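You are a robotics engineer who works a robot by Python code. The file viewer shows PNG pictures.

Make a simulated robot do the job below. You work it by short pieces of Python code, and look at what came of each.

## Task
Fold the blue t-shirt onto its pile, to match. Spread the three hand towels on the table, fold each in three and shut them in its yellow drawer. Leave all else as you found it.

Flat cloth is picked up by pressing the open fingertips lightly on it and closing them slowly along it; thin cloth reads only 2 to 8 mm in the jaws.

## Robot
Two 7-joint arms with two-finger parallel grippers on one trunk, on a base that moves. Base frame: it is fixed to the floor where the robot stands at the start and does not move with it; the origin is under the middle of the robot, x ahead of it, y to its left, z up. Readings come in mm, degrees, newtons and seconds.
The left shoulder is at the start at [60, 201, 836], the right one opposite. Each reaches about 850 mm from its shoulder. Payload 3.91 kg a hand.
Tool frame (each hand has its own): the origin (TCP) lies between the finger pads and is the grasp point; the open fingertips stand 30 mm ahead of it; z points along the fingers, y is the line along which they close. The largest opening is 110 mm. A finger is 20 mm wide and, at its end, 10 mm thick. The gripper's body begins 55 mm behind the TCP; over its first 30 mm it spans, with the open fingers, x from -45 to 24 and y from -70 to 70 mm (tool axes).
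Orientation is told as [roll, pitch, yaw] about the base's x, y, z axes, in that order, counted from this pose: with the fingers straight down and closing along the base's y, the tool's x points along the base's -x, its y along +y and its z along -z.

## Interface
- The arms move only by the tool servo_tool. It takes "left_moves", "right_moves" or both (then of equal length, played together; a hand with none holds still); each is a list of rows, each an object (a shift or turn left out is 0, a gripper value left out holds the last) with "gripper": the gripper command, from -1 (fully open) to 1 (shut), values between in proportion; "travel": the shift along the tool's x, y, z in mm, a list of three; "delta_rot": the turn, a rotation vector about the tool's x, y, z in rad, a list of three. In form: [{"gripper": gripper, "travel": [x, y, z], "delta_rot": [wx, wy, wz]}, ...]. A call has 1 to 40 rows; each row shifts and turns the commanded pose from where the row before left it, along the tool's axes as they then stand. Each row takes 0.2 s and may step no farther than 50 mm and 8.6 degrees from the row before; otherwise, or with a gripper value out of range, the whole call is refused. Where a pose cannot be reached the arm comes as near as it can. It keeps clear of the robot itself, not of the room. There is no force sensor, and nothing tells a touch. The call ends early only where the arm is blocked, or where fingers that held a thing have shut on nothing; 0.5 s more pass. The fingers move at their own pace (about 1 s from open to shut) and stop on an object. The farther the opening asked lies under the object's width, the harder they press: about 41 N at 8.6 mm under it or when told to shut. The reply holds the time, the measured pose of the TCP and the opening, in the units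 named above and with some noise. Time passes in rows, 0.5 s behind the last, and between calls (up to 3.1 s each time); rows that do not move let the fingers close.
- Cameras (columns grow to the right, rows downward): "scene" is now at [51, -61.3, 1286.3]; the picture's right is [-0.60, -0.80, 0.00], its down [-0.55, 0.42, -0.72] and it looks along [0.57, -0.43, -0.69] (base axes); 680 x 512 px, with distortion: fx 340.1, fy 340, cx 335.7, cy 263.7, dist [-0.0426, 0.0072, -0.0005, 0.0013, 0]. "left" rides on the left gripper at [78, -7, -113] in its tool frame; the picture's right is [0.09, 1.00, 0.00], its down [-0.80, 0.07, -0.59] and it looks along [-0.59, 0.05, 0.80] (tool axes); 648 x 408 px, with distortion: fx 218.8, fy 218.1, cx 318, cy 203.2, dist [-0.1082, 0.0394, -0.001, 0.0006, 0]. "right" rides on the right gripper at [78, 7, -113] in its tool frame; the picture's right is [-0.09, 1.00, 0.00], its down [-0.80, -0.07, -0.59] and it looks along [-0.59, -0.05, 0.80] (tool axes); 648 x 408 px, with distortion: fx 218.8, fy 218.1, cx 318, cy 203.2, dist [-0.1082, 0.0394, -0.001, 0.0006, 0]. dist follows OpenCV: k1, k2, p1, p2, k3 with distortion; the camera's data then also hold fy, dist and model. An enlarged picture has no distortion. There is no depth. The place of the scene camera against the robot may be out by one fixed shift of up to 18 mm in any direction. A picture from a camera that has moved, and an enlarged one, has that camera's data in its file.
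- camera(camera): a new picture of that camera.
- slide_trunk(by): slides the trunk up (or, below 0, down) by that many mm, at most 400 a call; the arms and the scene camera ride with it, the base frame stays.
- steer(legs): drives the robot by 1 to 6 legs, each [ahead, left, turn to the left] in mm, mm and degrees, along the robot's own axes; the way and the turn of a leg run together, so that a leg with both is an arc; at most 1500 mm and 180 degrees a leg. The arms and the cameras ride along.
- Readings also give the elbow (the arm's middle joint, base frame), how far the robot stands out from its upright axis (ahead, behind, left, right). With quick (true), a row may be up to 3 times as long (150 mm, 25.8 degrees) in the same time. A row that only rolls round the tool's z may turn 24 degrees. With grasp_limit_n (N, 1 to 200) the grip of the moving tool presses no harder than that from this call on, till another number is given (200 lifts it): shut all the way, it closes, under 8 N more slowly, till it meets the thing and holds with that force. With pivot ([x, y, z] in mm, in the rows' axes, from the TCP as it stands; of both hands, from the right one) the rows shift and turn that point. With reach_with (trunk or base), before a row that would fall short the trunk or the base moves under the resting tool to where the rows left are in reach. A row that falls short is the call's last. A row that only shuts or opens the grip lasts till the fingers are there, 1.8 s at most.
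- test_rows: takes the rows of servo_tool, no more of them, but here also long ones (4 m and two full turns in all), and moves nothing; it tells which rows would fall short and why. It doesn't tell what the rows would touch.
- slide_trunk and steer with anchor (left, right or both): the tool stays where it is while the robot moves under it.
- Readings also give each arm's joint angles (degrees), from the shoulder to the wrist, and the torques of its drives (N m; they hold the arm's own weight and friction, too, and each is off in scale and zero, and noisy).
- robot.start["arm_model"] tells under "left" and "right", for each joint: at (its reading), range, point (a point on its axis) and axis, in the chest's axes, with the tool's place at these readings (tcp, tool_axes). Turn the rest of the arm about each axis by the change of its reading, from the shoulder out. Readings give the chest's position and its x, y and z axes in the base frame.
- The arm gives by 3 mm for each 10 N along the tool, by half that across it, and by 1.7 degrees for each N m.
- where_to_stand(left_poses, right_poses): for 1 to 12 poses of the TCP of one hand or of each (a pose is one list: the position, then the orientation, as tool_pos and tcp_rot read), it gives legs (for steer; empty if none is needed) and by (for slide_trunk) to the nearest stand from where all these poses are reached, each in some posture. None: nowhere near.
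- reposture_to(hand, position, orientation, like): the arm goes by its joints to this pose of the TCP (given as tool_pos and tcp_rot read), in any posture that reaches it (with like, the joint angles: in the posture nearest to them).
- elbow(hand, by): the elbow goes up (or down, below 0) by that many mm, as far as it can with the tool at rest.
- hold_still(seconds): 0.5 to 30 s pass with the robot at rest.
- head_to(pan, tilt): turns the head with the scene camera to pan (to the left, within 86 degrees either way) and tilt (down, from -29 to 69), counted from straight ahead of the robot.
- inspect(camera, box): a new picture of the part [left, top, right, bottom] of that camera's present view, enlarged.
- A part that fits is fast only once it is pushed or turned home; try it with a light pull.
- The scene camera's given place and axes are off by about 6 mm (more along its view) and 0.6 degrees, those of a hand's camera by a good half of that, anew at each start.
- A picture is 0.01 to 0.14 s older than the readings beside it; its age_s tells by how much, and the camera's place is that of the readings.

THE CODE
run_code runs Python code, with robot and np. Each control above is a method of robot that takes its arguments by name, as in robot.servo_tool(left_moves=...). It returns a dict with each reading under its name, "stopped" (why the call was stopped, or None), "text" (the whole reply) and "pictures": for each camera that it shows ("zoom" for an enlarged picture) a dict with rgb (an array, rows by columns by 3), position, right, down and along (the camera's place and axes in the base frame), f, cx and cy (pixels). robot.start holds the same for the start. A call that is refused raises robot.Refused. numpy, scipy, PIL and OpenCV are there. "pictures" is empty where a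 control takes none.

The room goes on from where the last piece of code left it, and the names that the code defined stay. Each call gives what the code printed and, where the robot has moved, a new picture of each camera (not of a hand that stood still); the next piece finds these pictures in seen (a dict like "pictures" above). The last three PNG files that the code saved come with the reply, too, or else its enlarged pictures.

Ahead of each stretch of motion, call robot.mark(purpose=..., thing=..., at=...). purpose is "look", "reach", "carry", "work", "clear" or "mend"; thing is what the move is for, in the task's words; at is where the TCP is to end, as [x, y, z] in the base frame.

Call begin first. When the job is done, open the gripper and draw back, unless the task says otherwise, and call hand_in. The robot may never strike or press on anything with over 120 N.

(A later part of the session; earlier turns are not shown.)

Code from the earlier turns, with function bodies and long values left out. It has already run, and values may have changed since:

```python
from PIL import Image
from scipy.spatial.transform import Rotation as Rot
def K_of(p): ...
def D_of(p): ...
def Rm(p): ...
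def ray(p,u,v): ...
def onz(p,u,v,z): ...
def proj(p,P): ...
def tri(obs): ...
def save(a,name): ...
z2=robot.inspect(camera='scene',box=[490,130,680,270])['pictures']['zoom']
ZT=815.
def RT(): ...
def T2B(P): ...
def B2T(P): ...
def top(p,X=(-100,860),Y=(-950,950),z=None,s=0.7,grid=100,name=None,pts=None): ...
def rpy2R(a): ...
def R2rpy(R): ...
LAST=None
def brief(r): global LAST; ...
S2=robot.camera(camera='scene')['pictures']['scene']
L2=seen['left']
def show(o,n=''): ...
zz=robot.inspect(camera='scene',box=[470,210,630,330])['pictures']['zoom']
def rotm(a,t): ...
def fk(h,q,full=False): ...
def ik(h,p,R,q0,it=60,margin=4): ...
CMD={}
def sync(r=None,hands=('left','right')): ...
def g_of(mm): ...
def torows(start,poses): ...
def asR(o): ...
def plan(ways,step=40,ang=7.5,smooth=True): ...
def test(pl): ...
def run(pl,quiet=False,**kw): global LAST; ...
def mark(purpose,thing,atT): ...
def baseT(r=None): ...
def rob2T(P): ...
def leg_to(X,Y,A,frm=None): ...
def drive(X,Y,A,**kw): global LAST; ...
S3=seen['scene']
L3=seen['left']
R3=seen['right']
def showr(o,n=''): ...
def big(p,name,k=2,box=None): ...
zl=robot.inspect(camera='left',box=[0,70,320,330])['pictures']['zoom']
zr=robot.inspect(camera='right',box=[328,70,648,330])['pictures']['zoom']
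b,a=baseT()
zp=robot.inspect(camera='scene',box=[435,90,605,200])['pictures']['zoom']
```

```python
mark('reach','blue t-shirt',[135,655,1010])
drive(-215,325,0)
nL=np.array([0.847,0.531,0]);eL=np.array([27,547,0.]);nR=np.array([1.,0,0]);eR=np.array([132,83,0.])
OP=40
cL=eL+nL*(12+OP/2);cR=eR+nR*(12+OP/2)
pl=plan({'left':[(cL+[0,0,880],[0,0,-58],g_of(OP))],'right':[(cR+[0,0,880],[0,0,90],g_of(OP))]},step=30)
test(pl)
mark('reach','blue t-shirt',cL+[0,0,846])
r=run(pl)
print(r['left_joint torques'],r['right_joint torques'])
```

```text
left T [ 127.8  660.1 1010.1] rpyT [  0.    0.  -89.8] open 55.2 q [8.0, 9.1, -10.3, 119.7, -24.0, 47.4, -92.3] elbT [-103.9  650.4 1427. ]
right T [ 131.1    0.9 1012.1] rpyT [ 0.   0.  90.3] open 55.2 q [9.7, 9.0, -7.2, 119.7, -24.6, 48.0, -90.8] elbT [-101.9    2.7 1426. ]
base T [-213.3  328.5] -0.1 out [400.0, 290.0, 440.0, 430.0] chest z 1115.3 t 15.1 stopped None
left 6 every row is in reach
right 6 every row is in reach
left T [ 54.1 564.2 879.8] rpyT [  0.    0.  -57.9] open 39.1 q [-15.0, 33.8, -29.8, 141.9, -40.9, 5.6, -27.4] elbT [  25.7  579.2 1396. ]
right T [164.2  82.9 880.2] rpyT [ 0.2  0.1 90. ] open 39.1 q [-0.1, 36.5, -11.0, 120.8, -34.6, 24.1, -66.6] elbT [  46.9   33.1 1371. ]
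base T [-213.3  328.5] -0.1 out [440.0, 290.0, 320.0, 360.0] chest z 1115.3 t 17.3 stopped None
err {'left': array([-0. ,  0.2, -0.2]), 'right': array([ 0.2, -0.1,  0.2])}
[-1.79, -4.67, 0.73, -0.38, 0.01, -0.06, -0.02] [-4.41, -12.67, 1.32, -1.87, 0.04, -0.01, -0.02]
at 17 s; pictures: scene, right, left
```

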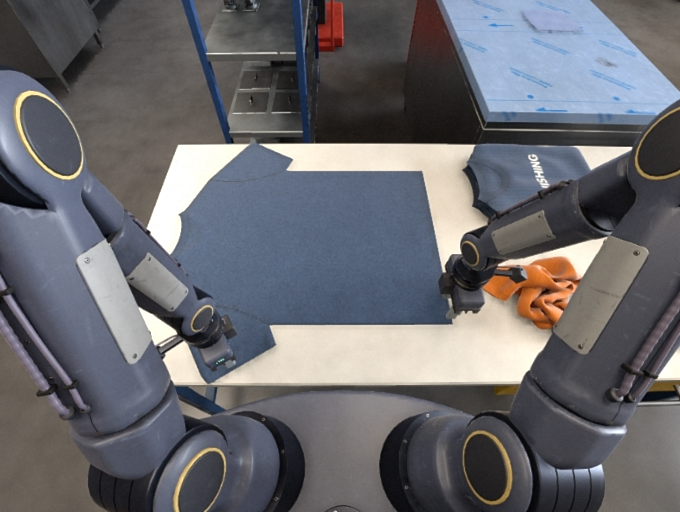

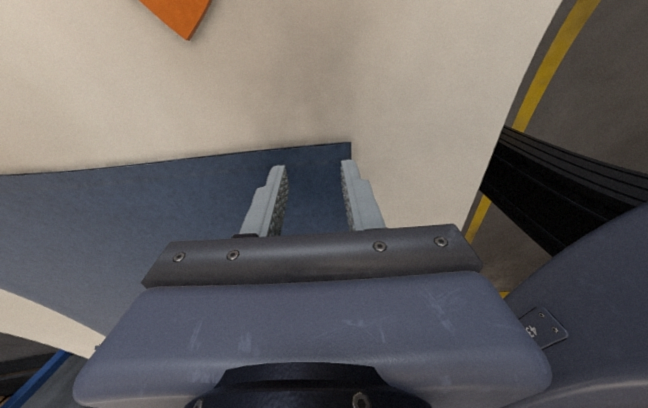

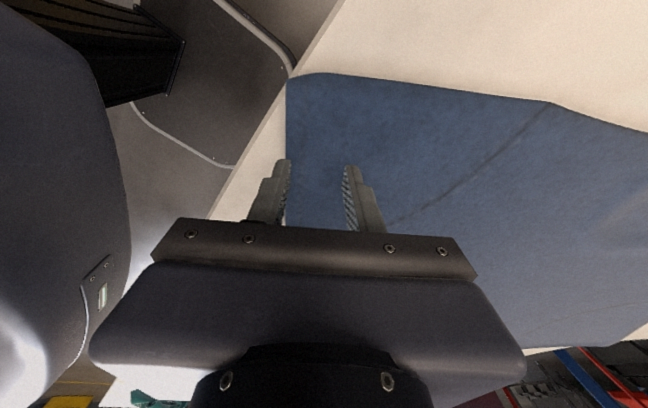

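```python
S4=seen['scene'];L4=seen['left'];R4=seen['right']
show([(R4,351,142),(R3,206,175.5)],'hem corner')
show([(R4,189,40.5),(R3,119,134)],'orange corner')
show([(L4,287,80),(L3,349,160)],'sleeve tip')
show([(L4,548,101),(L3,487,93)],'shoulder seam')
for z in (810,815,820):
    print(z,B2T(onz(R4,351,142,z)),B2T(onz(L4,287,80,z)),B2T(onz(L4,286,215,z)),B2T(onz(S4,452,323.5,z)),B2T(onz(S4,275,344,z)))
top(R4,X=(50,300),Y=(-50,200),z=817,s=2.5,grid=25,name='a.png',pts=[cR+nR*20,cR-nR*20])
top(L4,X=(-50,200),Y=(450,700),z=817,s=2.5,grid=25,name='b.png',pts=[cL+nL*20,cL-nL*20])
for h,p in(('left',L4),('right',R4)):
    P=np.array(LAST[h+'_tool_pos']);R=rpy2R(LAST[h+'_tcp_rot'])
    print(h,proj(p,[P+R@[10,s*19.6,30] for s in(-1,1)]),proj(S4,[P+R@[0,s*24.6,30] for s in(-1,1)]))
```

```text
hem corner [136.   70.3 821.9] [0.0, 0.0] base [ 714.2 -198.5  821.9]
orange corner [240.5 -10.9 823.4] [1.0, 1.0] base [ 789.3 -307.5  823.4]
sleeve tip [  0.5 599.8 825. ] [0.0, 0.0] base [745.2 347.2 825. ]
shoulder seam [169.1 711.7 818.5] [0.7, 0.7] base [939.7 402.9 818.5]
810 [134.5  74.8 810. ] [ -0.1 597.4 810. ] [ 70.3 485.3 810. ] [135.2  59.9 810. ] [ 86.1 462.6 810. ]
815 [135.1  72.9 815. ] [  0.1 598.2 815. ] [ 68.6 489.2 815. ] [133.1  61.7 815. ] [ 84.4 461.6 815. ]
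820 [135.8  71.  820. ] [  0.3 599.  820. ] [ 66.8 493.  820. ] [131.1  63.5 820. ] [ 82.7 460.7 820. ]
left [[291.7 159.5]
 [345.9 163.8]] [[226.7 362.2]
 [217.7 342.5]]
right [[289.6 165.2]
 [344.2 160.8]] [[443.  294.8]
 [446.7 314.8]]
at 17 s; pictures: a.png, b.png
```

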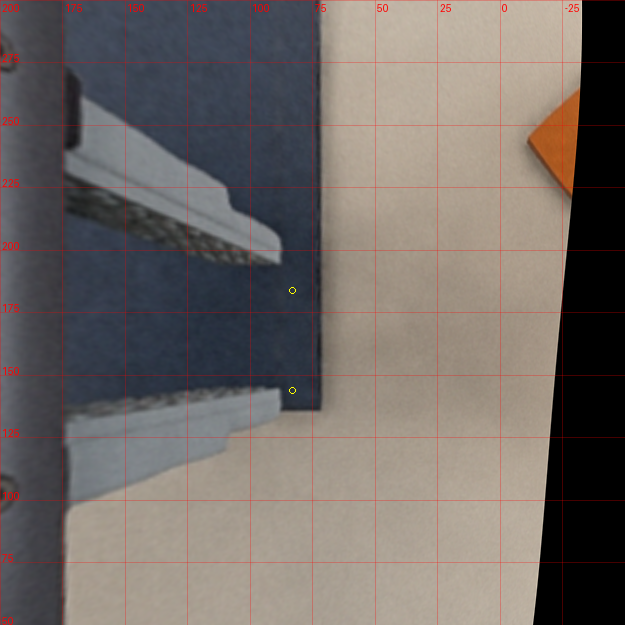

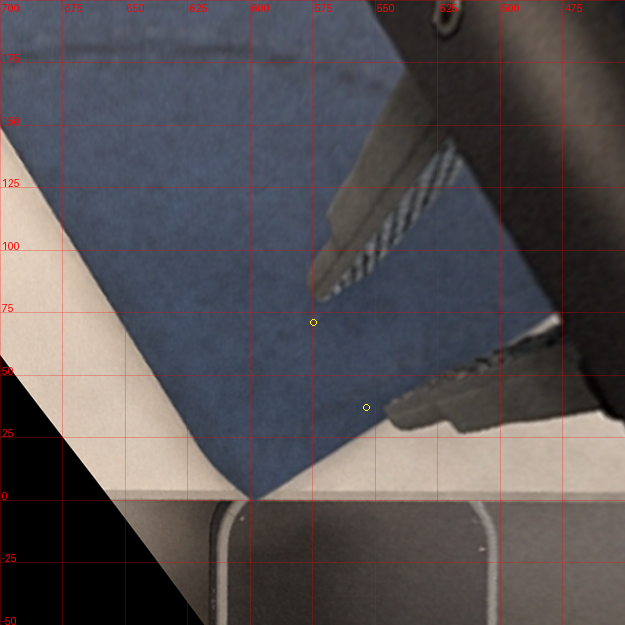

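```python
def force(h,r,r0):
    q=r[h+'_joint angles'];pp,RR,ps,ax=fk(h,q,True);J=np.cross(ax,pp-ps)
    dt=np.array(r[h+'_joint torques'])-np.array(r0[h+'_joint torques'])
    return -np.linalg.lstsq(J,dt,rcond=None)[0]
cR=np.array([168.,92,0]);cL=cL+nL*2
r0=run(plan({'left':[(cL+[0,0,860],None,None),(cL+[0,0,855],None,None)],'right':[(cR+[0,0,860],None,None),(cR+[0,0,855],None,None)]},step=12),quiet=True)
zs={'left':855.,'right':855.};cc={'left':cL,'right':cR};done=set()
for i in range(7):
    hs=[h for h in zs if h not in done]
    if not hs:break
    for h in hs: zs[h]-=2
    r=run(plan({h:[(cc[h]+[0,0,zs[h]],None,None)] for h in hs}),quiet=True)
    for h in hs:
        F=force(h,r,r0);print(h,zs[h],r[h+'_tool_pos'][2],F,r[h+'_joint torques'])
        if F[2]>4 or r[h+'_tool_pos'][2]-zs[h]>1.5: done.add(h)
```

```text
left 853.0 852.8 [-0.  0.  0.] [-2.02, -4.89, 0.29, -0.05, 0.06, -0.08, 0.04]
right 853.0 853.3 [-0. -0.  0.] [-4.44, -12.85, 1.39, -1.53, 0.03, -0.03, -0.01]
left 851.0 852.4 [0. 0. 0.] [-1.24, -4.33, 0.78, 0.41, -0.05, 0.02, 0.0]
right 851.0 852.4 [-0.  0.  0.] [-4.54, -11.84, 0.7, -1.1, -0.02, -0.06, 0.0]
left 849.0 852.2 [0. 0. 0.] [-1.21, -3.13, 0.63, 0.56, -0.01, -0.19, 0.01]
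right 849.0 852.2 [-0. -0.  0.] [-3.86, -10.73, 0.99, -1.44, 0.02, -0.09, -0.09]
at 20 s; pictures: scene, right, left
```

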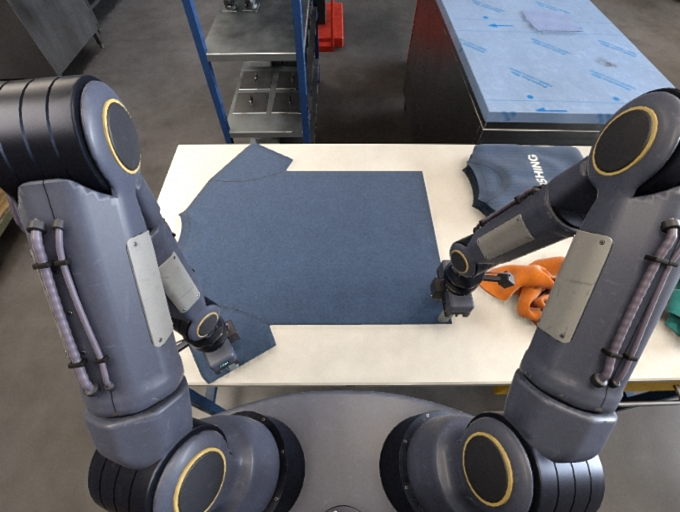

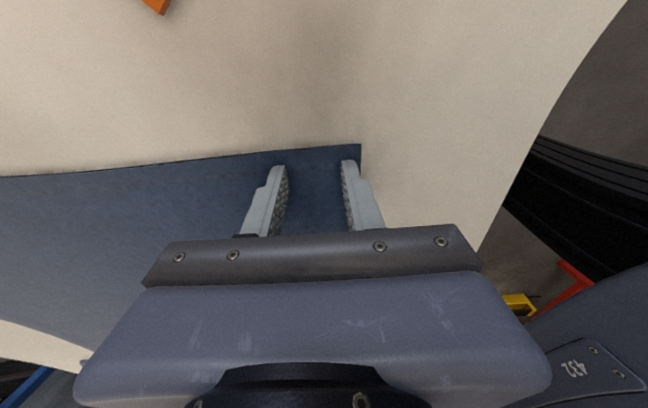

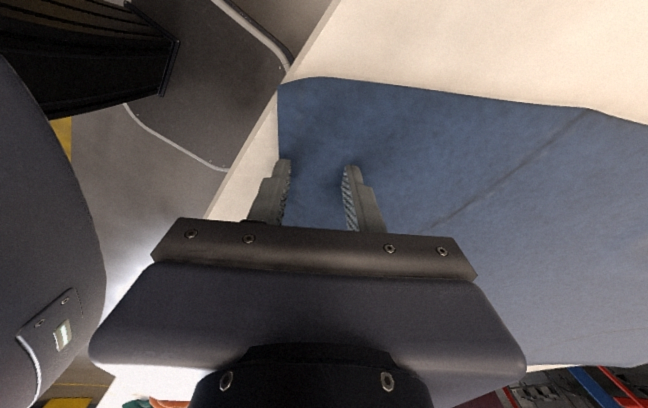

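```python
ZT=820.
def force(h,r,r0):
    q=r[h+'_joint angles'];pp,RR,ps,ax=fk(h,q,True);J=np.cross(ax,pp-ps)/1000
    dt=np.array(r[h+'_joint torques'])-np.array(r0[h+'_joint torques'])
    return -np.linalg.lstsq(J,dt,rcond=None)[0]
def pinch_plan(spec,op,z=None,stepmm=6):
    # spec {hand: shift vector (total) while closing}
    ops=list(np.arange(op-stepmm,11.9,-stepmm))+[0,0,0];out={}
    for h,sh in spec.items():
        p0=CMD[h][0].copy()
        if z is not None:p0[2]=z[h] if isinstance(z,dict) else z
        out[h]=[(p0+np.array(sh,float)*min(1,(op-o)/(op-3)),CMD[h][1],g_of(o)) for o in ops]
    return out
mark('work','blue t-shirt',cL+nL*18+[0,0,851])
r=run(pinch_plan({'left':nL*18,'right':nR*18},OP,850.5))
```

```text
left T [ 70.4 574.4 852.4] rpyT [ -0.3  -0.1 -58. ] open 3.4 q [-9.6, 40.5, -28.3, 137.4, -42.2, 2.1, -28.0] elbT [  60.2  582.8 1370. ]
right T [186.3  92.8 852.9] rpyT [-0.   0.2 89.9] open 5.5 q [-0.5, 43.3, -11.0, 115.9, -34.9, 22.3, -64.6] elbT [  77.1   43.7 1347. ]
base T [-213.3  328.5] -0.1 out [460.0, 290.0, 340.0, 340.0] chest z 1115.4 t 21.8 stopped None
err {'left': array([-0.7, -0.2,  1.9]), 'right': array([0.3, 0.8, 2.4])}
at 22 s; pictures: scene, right, left
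```

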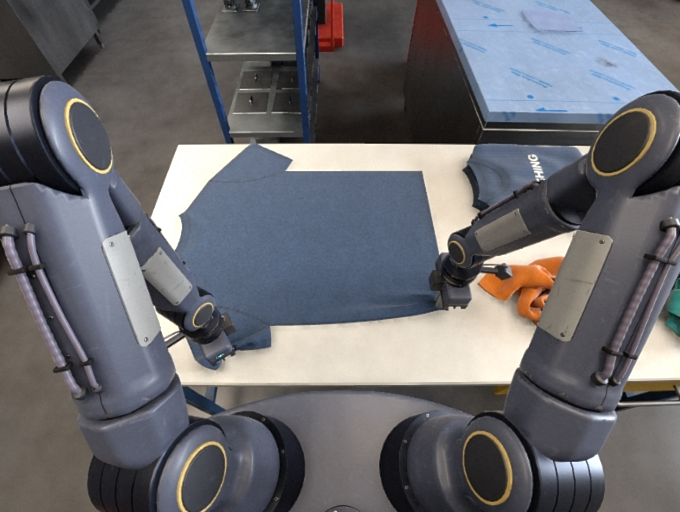

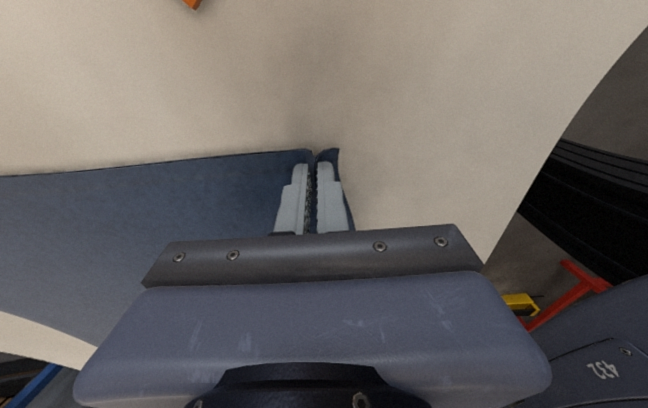

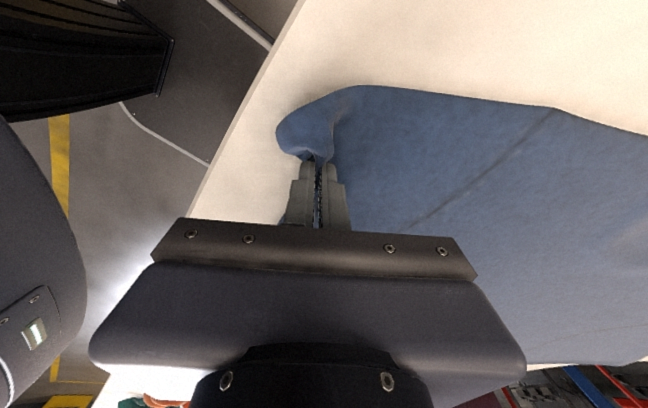

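```python
def tip2tcp(tip,R): return np.array(tip,float)-R@np.array([0,0,30.])
def tip_of(h): return CMD[h][0]+CMD[h][1]@np.array([0,0,30.])
def slerp(Ra,Rb,a): return Ra@Rot.from_rotvec(a*Rot.from_matrix(Ra.T@Rb).as_rotvec()).as_matrix()
def arc(h,tip1,R1,H,n,g=1.):
    t0=tip_of(h);Ra=CMD[h][1];tip1=np.array(tip1,float);o=[]
    for k in range(1,n+1):
        a=k/n;th=np.pi*a;s=(1-np.cos(th))/2
        t=t0*(1-s)+tip1*s+np.array([0,0,H*np.sin(th)]);R=slerp(Ra,R1,a)
        o.append((tip2tcp(t,R),R,g))
    return o
def tilt(R,axis,deg): return Rot.from_rotvec(np.array(axis,float)*np.radians(deg)).as_matrix()@R
pl={'left':arc('left',[418,575,834],tilt(rpy2R([0,0,-122]),[0,1,0],10),135,18),
    'right':arc('right',[302,93,832],tilt(rpy2R([0,0,90]),[0,1,0],25),48,18)}
test(pl)
mark('work','blue t-shirt',pl['left'][-1][0])
r=run({h:pl[h][:11] for h in pl})
```

```text
left 18 every row is in reach
right 18 every row is in reach
left T [307.4 575.9 985.8] rpyT [ -6.2  -2.3 -96.8] open 3.4 q [6.6, 40.8, 6.1, 81.8, -24.9, 65.8, -85.7] elbT [  63.   640.4 1347. ]
right T [271.3  93.1 902.4] rpyT [15.2 -0.1 89.8] open 5.0 q [4.1, 49.5, -0.6, 85.4, -22.8, 61.4, -77.6] elbT [ 102.2   33.8 1315. ]
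base T [-213.3  328.5] -0.1 out [590.0, 290.0, 380.0, 360.0] chest z 1115.4 t 24.5 stopped None
err {'left': array([ 0.4,  0.3, -0.4]), 'right': array([-0.4,  0.5,  0.1])}
at 25 s; pictures: scene, right, left
```

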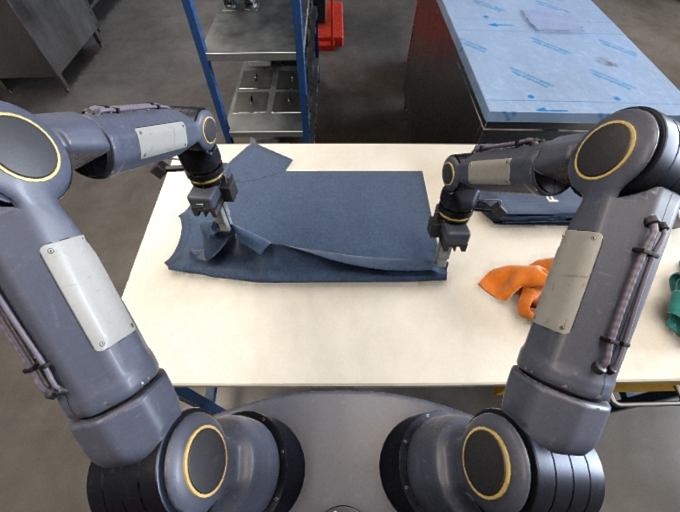

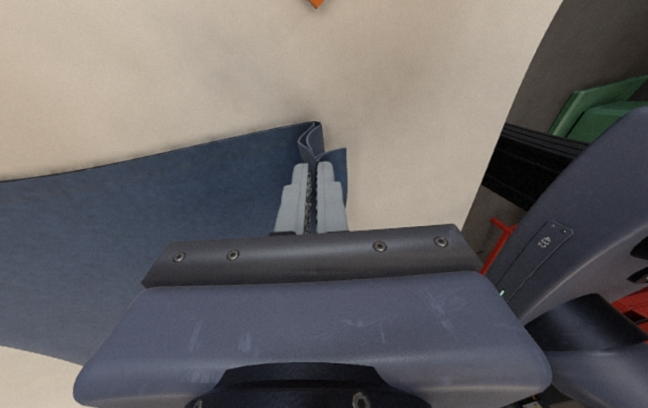

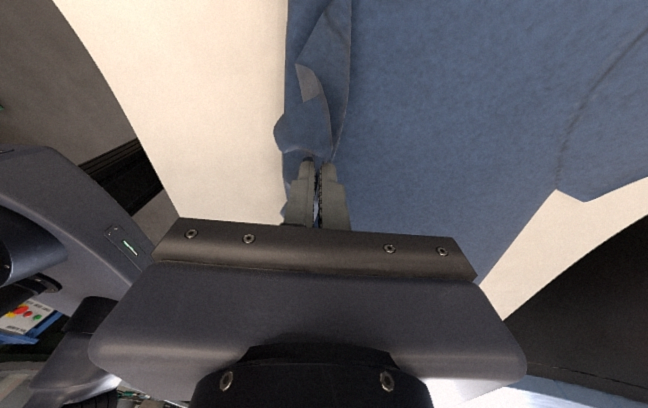

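```python
SOFF=np.array([3.,6,0])
def sc(p):
    q=dict(p);q['position']=np.array(p['position'])+RT()@SOFF;return q
top(sc(seen['scene']),X=(100,800),Y=(0,850),z=823,s=1.2,grid=50,name='a.png')
r=run({h:pl[h][11:] for h in pl})
p=robot.inspect(camera='scene',box=[140,110,490,330])['pictures']['zoom'];save(p['rgb'],'c.png')
top(sc(p),X=(100,800),Y=(0,850),z=823,s=1.2,grid=50,name='b.png')
```

```text
left T [423.  574.7 863.7] rpyT [  -8.6   -5.2 -121.6] open 3.1 q [8.1, 74.8, 8.8, 37.9, -29.9, 78.1, -116.5] elbT [ 167.1  603.1 1183. ]
right T [314.1  93.  859.7] rpyT [24.7 -0.1 89.8] open 5.0 q [5.7, 65.6, -0.2, 62.3, -20.7, 77.1, -81.9] elbT [ 151.8   49.6 1236. ]
base T [-213.3  328.5] -0.1 out [720.0, 290.0, 340.0, 340.0] chest z 1115.4 t 27.1 stopped None
err {'left': array([-0.2, -0.3,  0.2]), 'right': array([-0.6, -0. ,  0.5])}
at 27 s; pictures: scene, right, left, a.png, c.png, b.png
```

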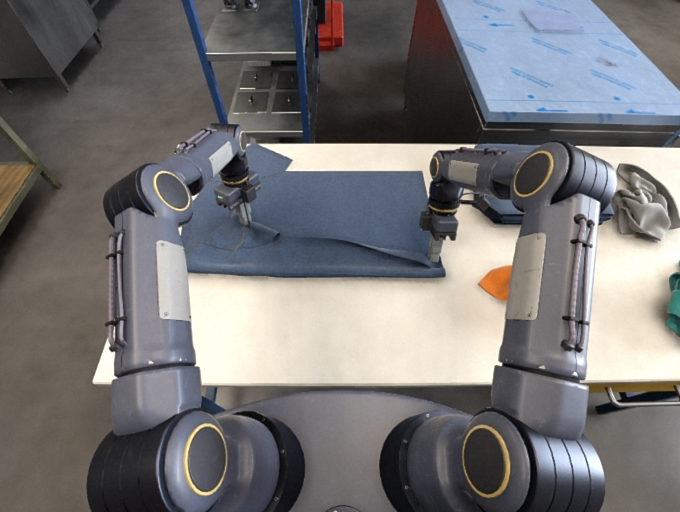

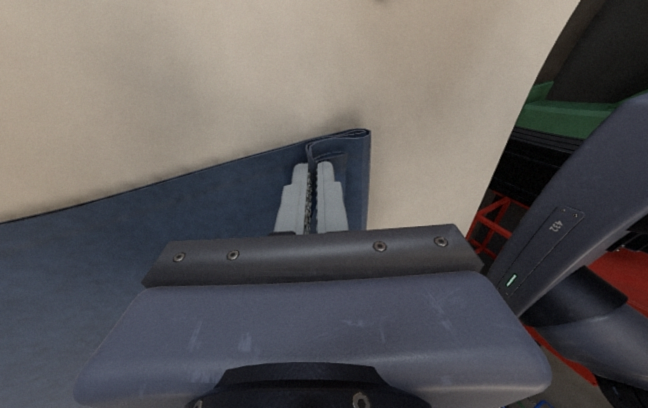

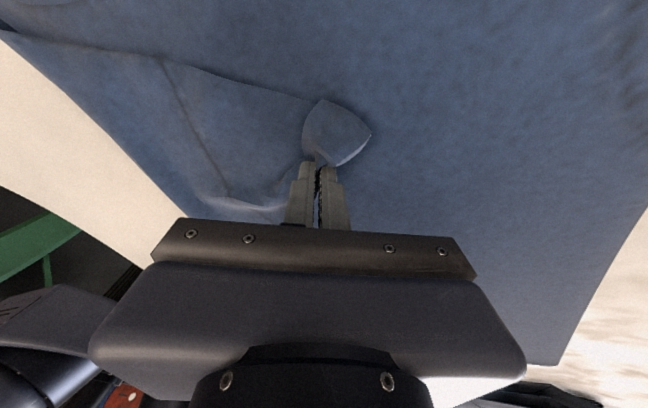

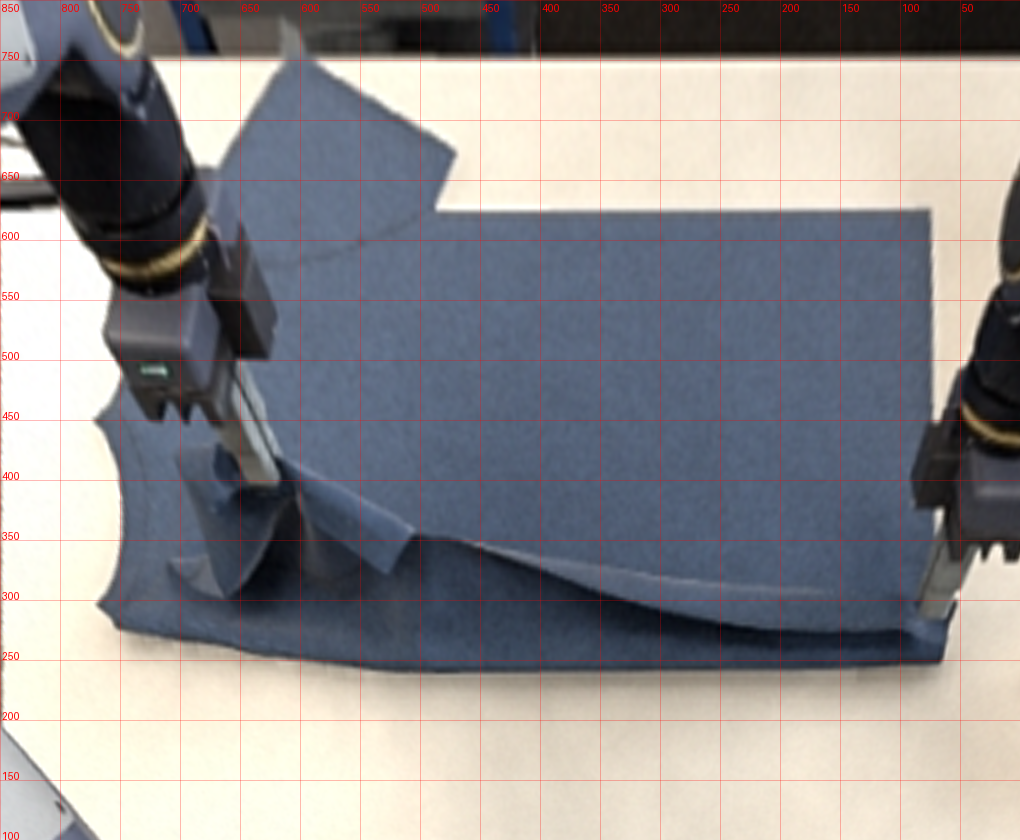

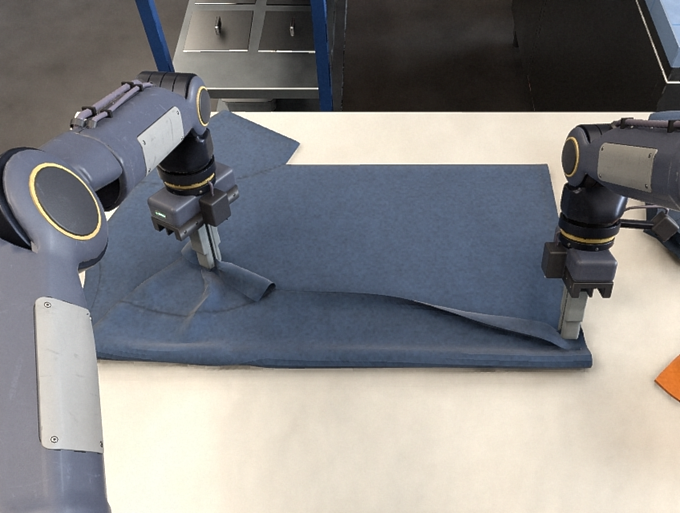

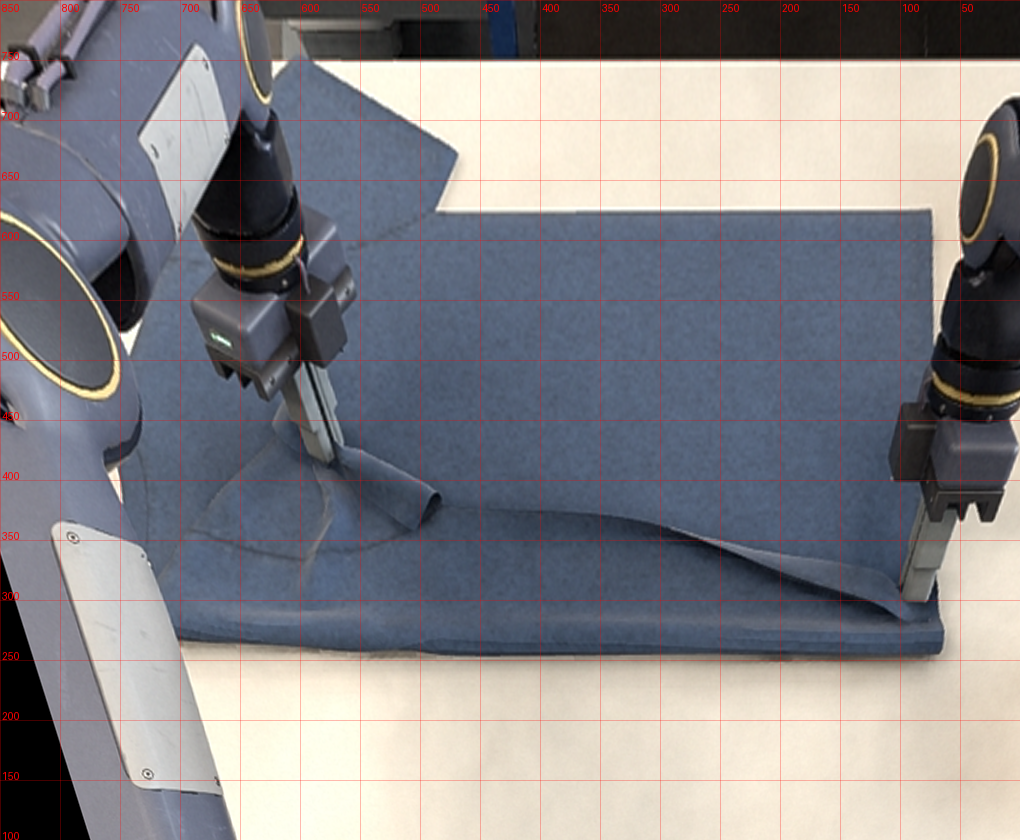

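```python
pl=plan({'left':[(CMD['left'][0]+[-18,0,14],None,None),(CMD['left'][0]+[-34,0,2],None,None)],'right':[(CMD['right'][0]+[-12,0,6],None,None),(CMD['right'][0]+[-24,0,3],None,None)]},step=12)
mark('work','blue t-shirt',pl['left'][-1][0])
r=run(pl)
p=robot.inspect(camera='scene',box=[140,110,490,330])['pictures']['zoom']
top(sc(p),X=(100,800),Y=(0,850),z=823,s=1.2,grid=50,name='b.png')
```

```text
left T [388.8 575.6 865. ] rpyT [  -8.6   -5.2 -121.5] open 3.1 q [9.3, 67.5, 8.3, 53.4, -30.3, 70.9, -112.8] elbT [ 151.9  621.4 1220. ]
right T [291.   93.5 862.7] rpyT [25.2 -0.1 89.8] open 5.0 q [5.7, 62.3, -0.4, 69.3, -20.9, 74.0, -80.7] elbT [ 142.9   44.6 1253. ]
base T [-213.3  328.5] -0.1 out [690.0, 290.0, 360.0, 350.0] chest z 1115.4 t 28.7 stopped None
err {'left': array([-0.4,  0.6, -0.5]), 'right': array([0.3, 0.5, 0.5])}
at 29 s; pictures: scene, right, left, b.png
```

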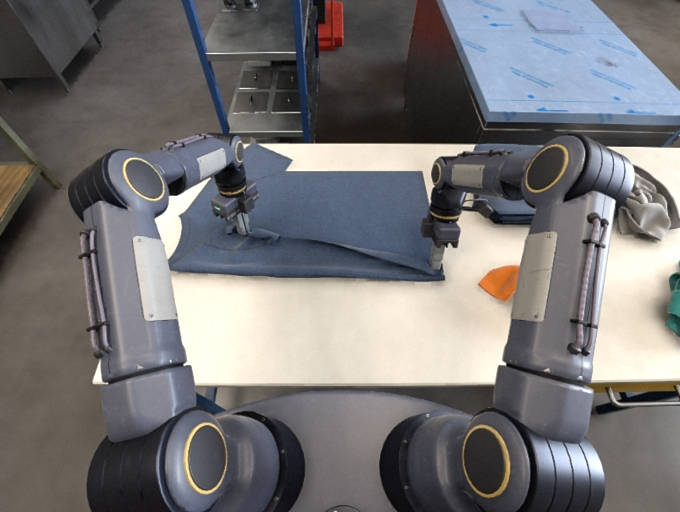

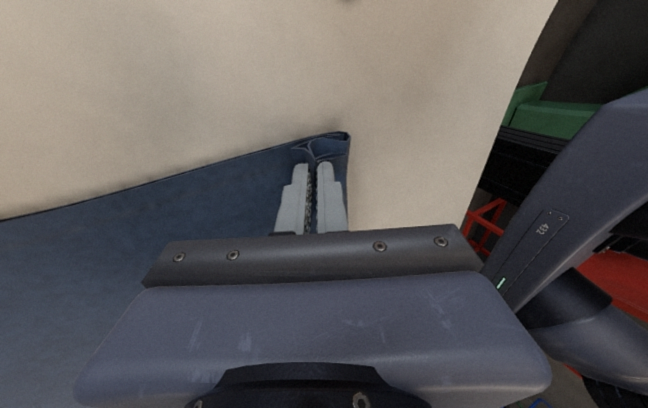

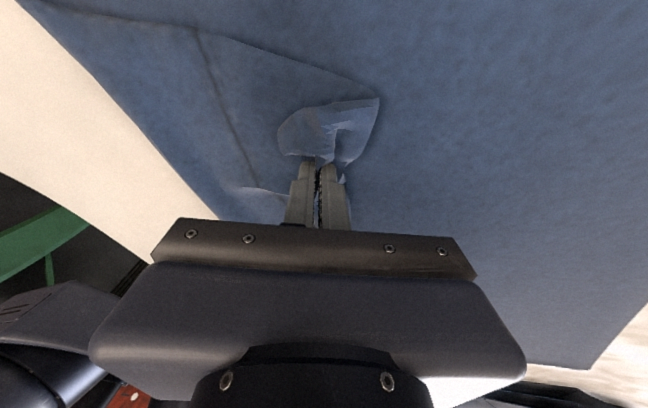

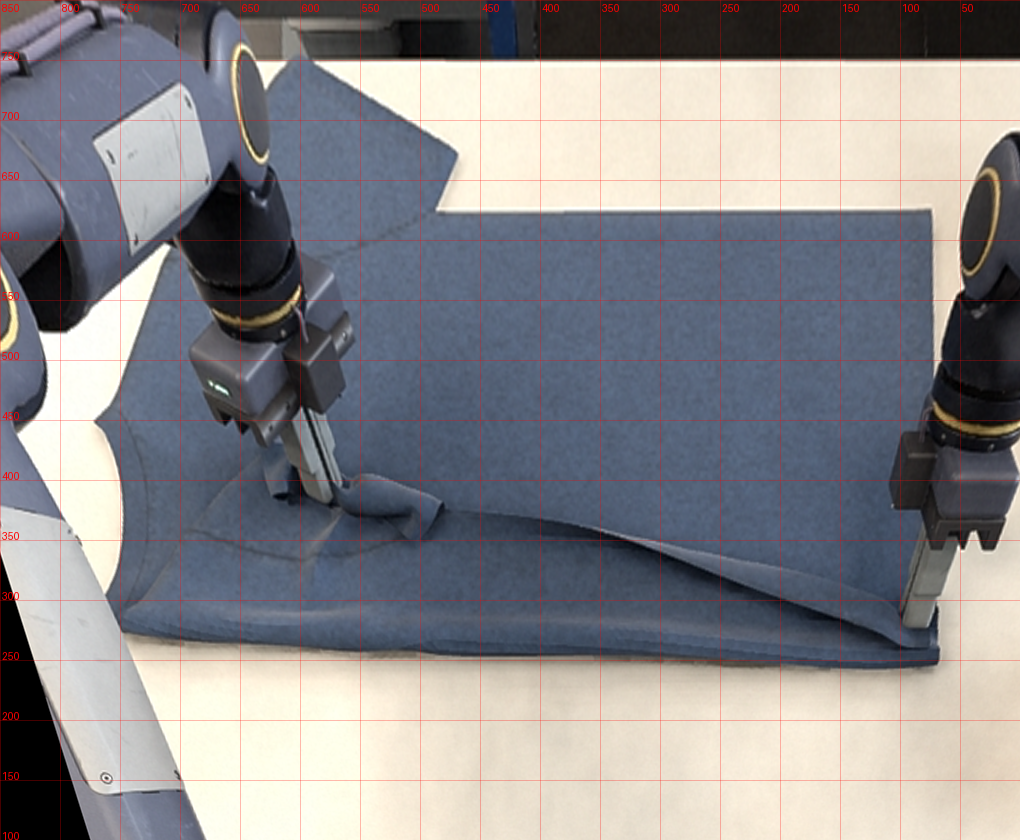

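```python
def W(tip,R,g=None,n=None):
    R=asR(R);w=(tip2tcp(tip,R),R,g);return w if n is None else w+(n,)
RL=rpy2R([0,0,-90]);RR_=rpy2R([0,0,90])
pl=plan({'left':[W([330,578,900],rpy2R([0,0,-108])),W([235,578,945],RL),W([140,578,900],rpy2R([0,0,-72]))],
         'right':[W([268,93,850],tilt(RR_,[0,1,0],15)),W([240,93,862],tilt(RR_,[0,1,0],5)),W([212,93,850],RR_)]},step=28)
test(pl)
mark('mend','blue t-shirt',pl['left'][-1][0])
r=run(pl)
p=robot.inspect(camera='scene',box=[140,110,490,330])['pictures']['zoom']
top(sc(p),X=(100,800),Y=(0,850),z=823,s=1.2,grid=50,name='b.png')
```

```text
left 12 every row is in reach
right 12 every row is in reach
left T [139.7 578.1 929.9] rpyT [  0.   0. -72.] open 3.1 q [1.2, 25.0, -7.5, 125.5, -33.6, 31.2, -50.8] elbT [ -13.6  637.1 1402. ]
right T [211.8  93.5 880.7] rpyT [ 0.1 -0.2 89.9] open 5.0 q [1.6, 40.3, -6.3, 111.3, -32.2, 30.3, -67.9] elbT [  63.9   32.2 1356. ]
base T [-213.3  328.5] -0.1 out [480.0, 290.0, 370.0, 360.0] chest z 1115.4 t 31.7 stopped None
err {'left': array([-0.3,  0.1, -0.1]), 'right': array([-0.2,  0.5,  0.7])}
at 32 s; pictures: scene, right, left, b.png
```

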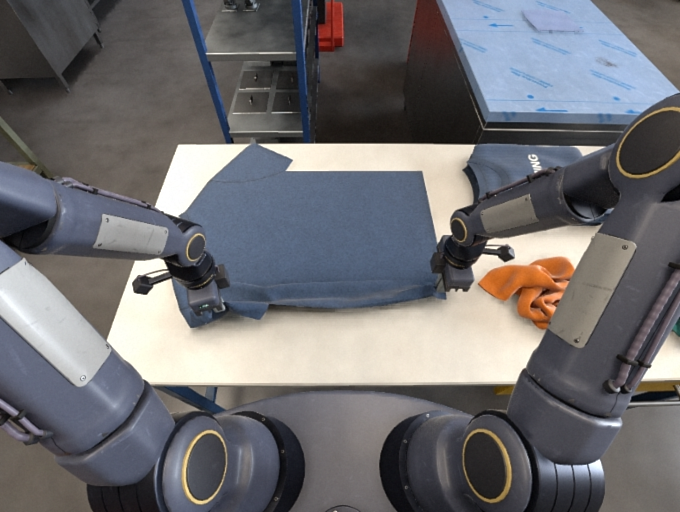

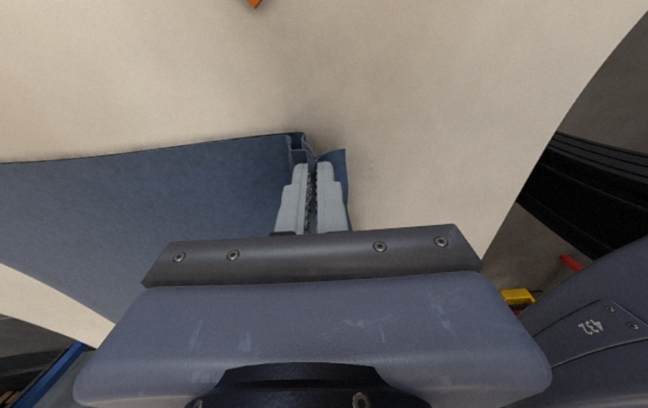

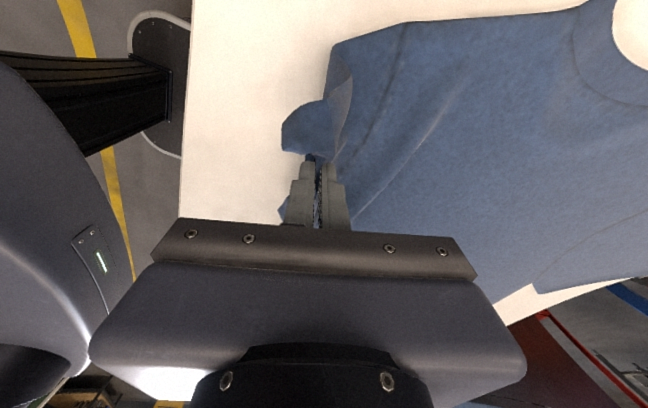

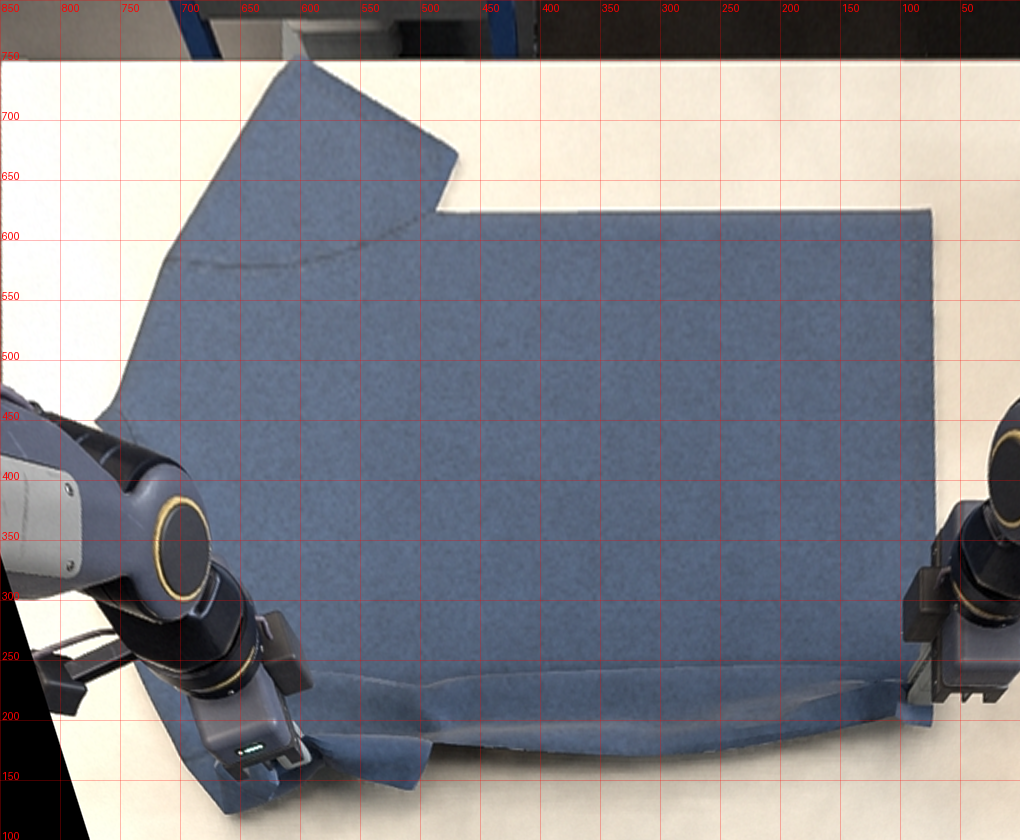

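```python
pl=plan({'left':[W([235,583,925],RL),W([325,585,885],rpy2R([0,0,-108])),W([380,585,838],tilt(rpy2R([0,0,-120]),[0,1,0],10))],
         'right':[W([238,93,852],tilt(RR_,[0,1,0],8)),W([260,93,846],tilt(RR_,[0,1,0],18)),W([274,93,835],tilt(RR_,[0,1,0],25))]},step=22)
mark('work','blue t-shirt',pl['left'][-1][0])
r=run(pl)
p=robot.inspect(camera='scene',box=[140,110,490,330])['pictures']['zoom']
top(sc(p),X=(100,800),Y=(0,850),z=823,s=1.2,grid=50,name='b.png')
```

```text
left T [385.5 585.2 867. ] rpyT [  -8.7   -4.9 -119.7] open 3.1 q [10.1, 66.4, 7.8, 54.6, -30.0, 70.2, -111.8] elbT [ 149.1  626.8 1224. ]
right T [286.4  93.3 862.9] rpyT [25.   0.1 89.8] open 5.0 q [5.8, 61.6, -0.1, 70.9, -21.5, 73.0, -80.1] elbT [ 141.2   43.1 1257. ]
base T [-213.3  328.5] -0.1 out [680.0, 290.0, 370.0, 350.0] chest z 1115.8 t 35.2 stopped None
err {'left': array([ 0.3,  0.2, -0.5]), 'right': array([-0.3,  0.3,  0.7])}
at 35 s; pictures: scene, right, left, b.png
```

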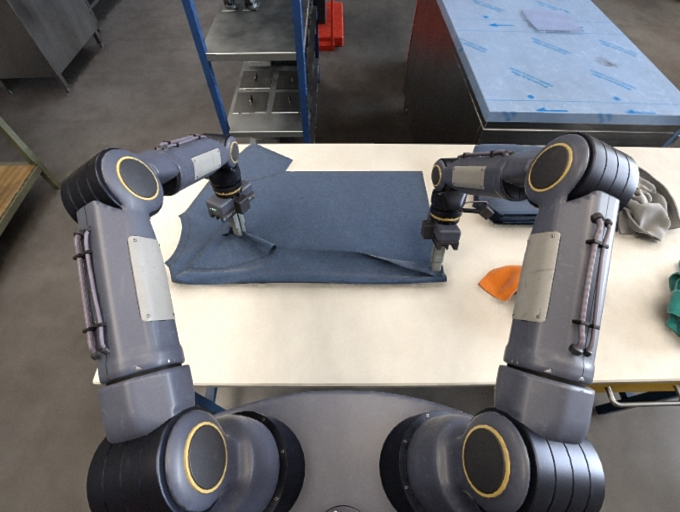

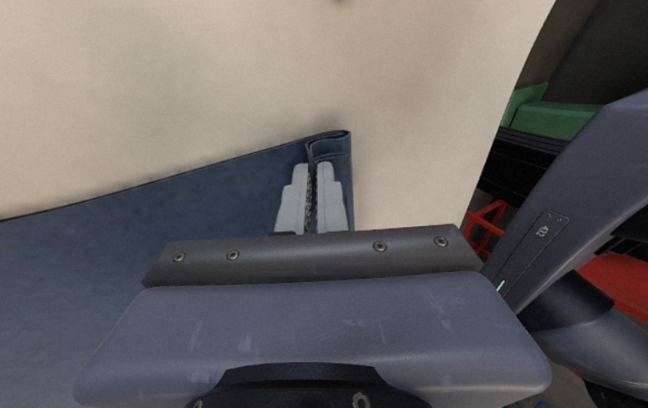

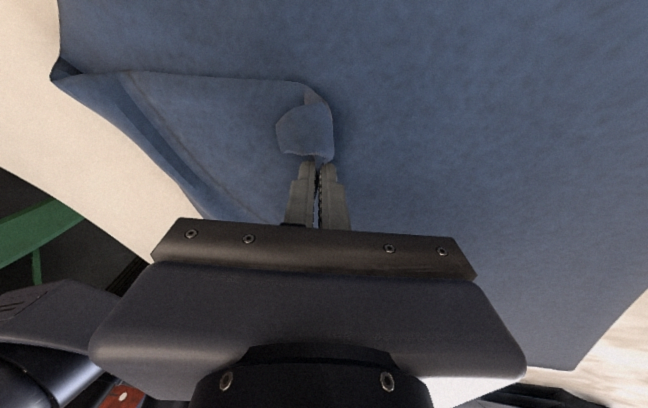

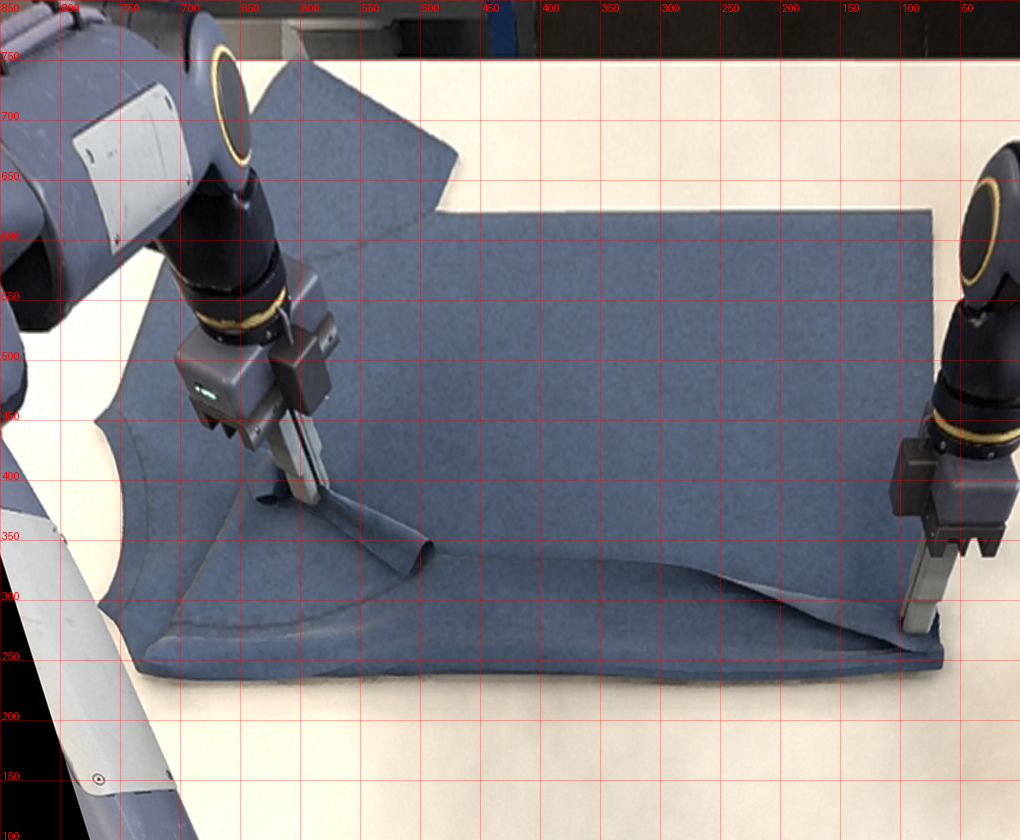

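```python
mL=np.array([0.87,-0.5,0])
tl,tr=tip_of('left'),tip_of('right')
pl=plan({'left':[W(tl+mL*18+[0,0,0],CMD['left'][1],g_of(36),4),W(tl+mL*75+[0,0,2],CMD['left'][1],g_of(40),5)],
         'right':[W(tr+[17,0,7],tilt(RR_,[0,1,0],15),g_of(36),4),W(tr+[75,0,6],tilt(RR_,[0,1,0],5),g_of(40),5)]},step=22)
test(pl)
mark('clear','blue t-shirt',pl['left'][-1][0])
r=run(pl)
p=robot.inspect(camera='scene',box=[140,110,490,330])['pictures']['zoom']
top(sc(p),X=(100,800),Y=(0,850),z=823,s=1.2,grid=50,name='b.png')
```

```text
left 9 every row is in reach
right 9 every row is in reach
left T [449.9 547.6 869. ] rpyT [  -9.    -5.  -119.4] open 39.4 q [4.1, 83.8, 8.4, 19.5, -28.7, 87.3, -116.6] elbT [ 179.2  565.  1142. ]
right T [351.6  92.7 870.9] rpyT [ 4.9  0.1 90. ] open 39.4 q [5.0, 58.0, 0.1, 72.9, -25.3, 55.1, -78.3] elbT [ 131.4   41.  1276. ]
base T [-213.3  328.5] -0.1 out [750.0, 290.0, 320.0, 350.0] chest z 1115.8 t 38.8 stopped None
err {'left': array([-0.5,  0.1, -0.5]), 'right': array([-0. , -0.3,  0. ])}
at 39 s; pictures: scene, right, left, b.png
```

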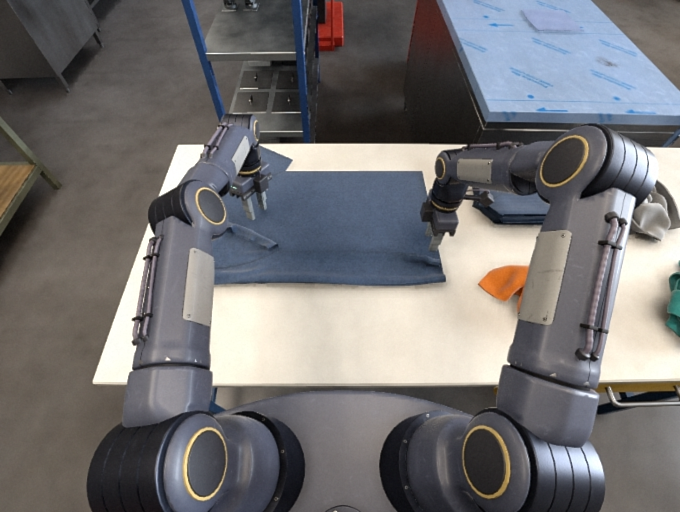

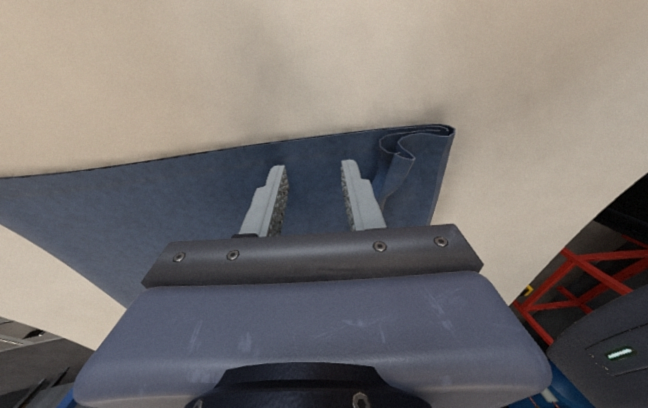

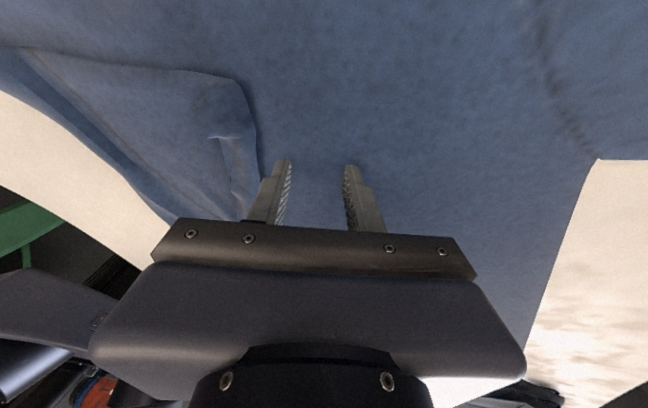

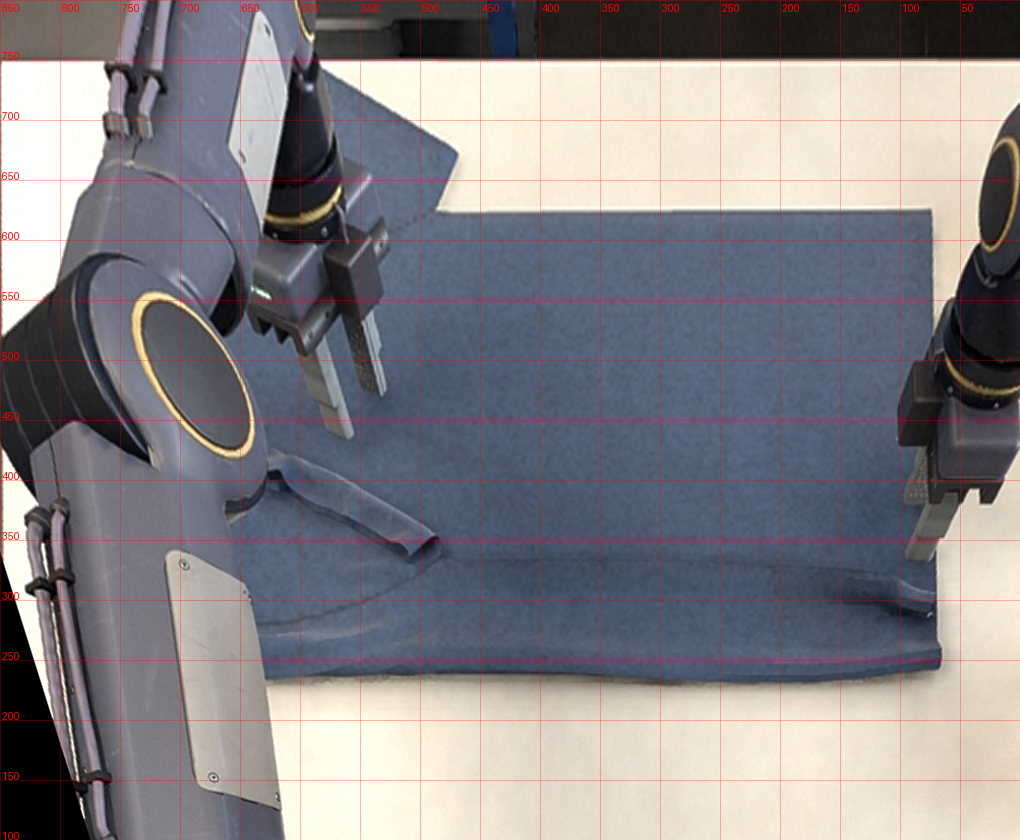

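```python
a=robot.inspect(camera='right',box=[340,100,480,200])['pictures']['zoom']
b=robot.inspect(camera='scene',box=[200,195,300,270])['pictures']['zoom']
c=robot.inspect(camera='left',box=[130,50,330,230])['pictures']['zoom']
```

```text
at 39 s; pictures: 055_zoom.png, 056_zoom.png, 057_zoom.png
```

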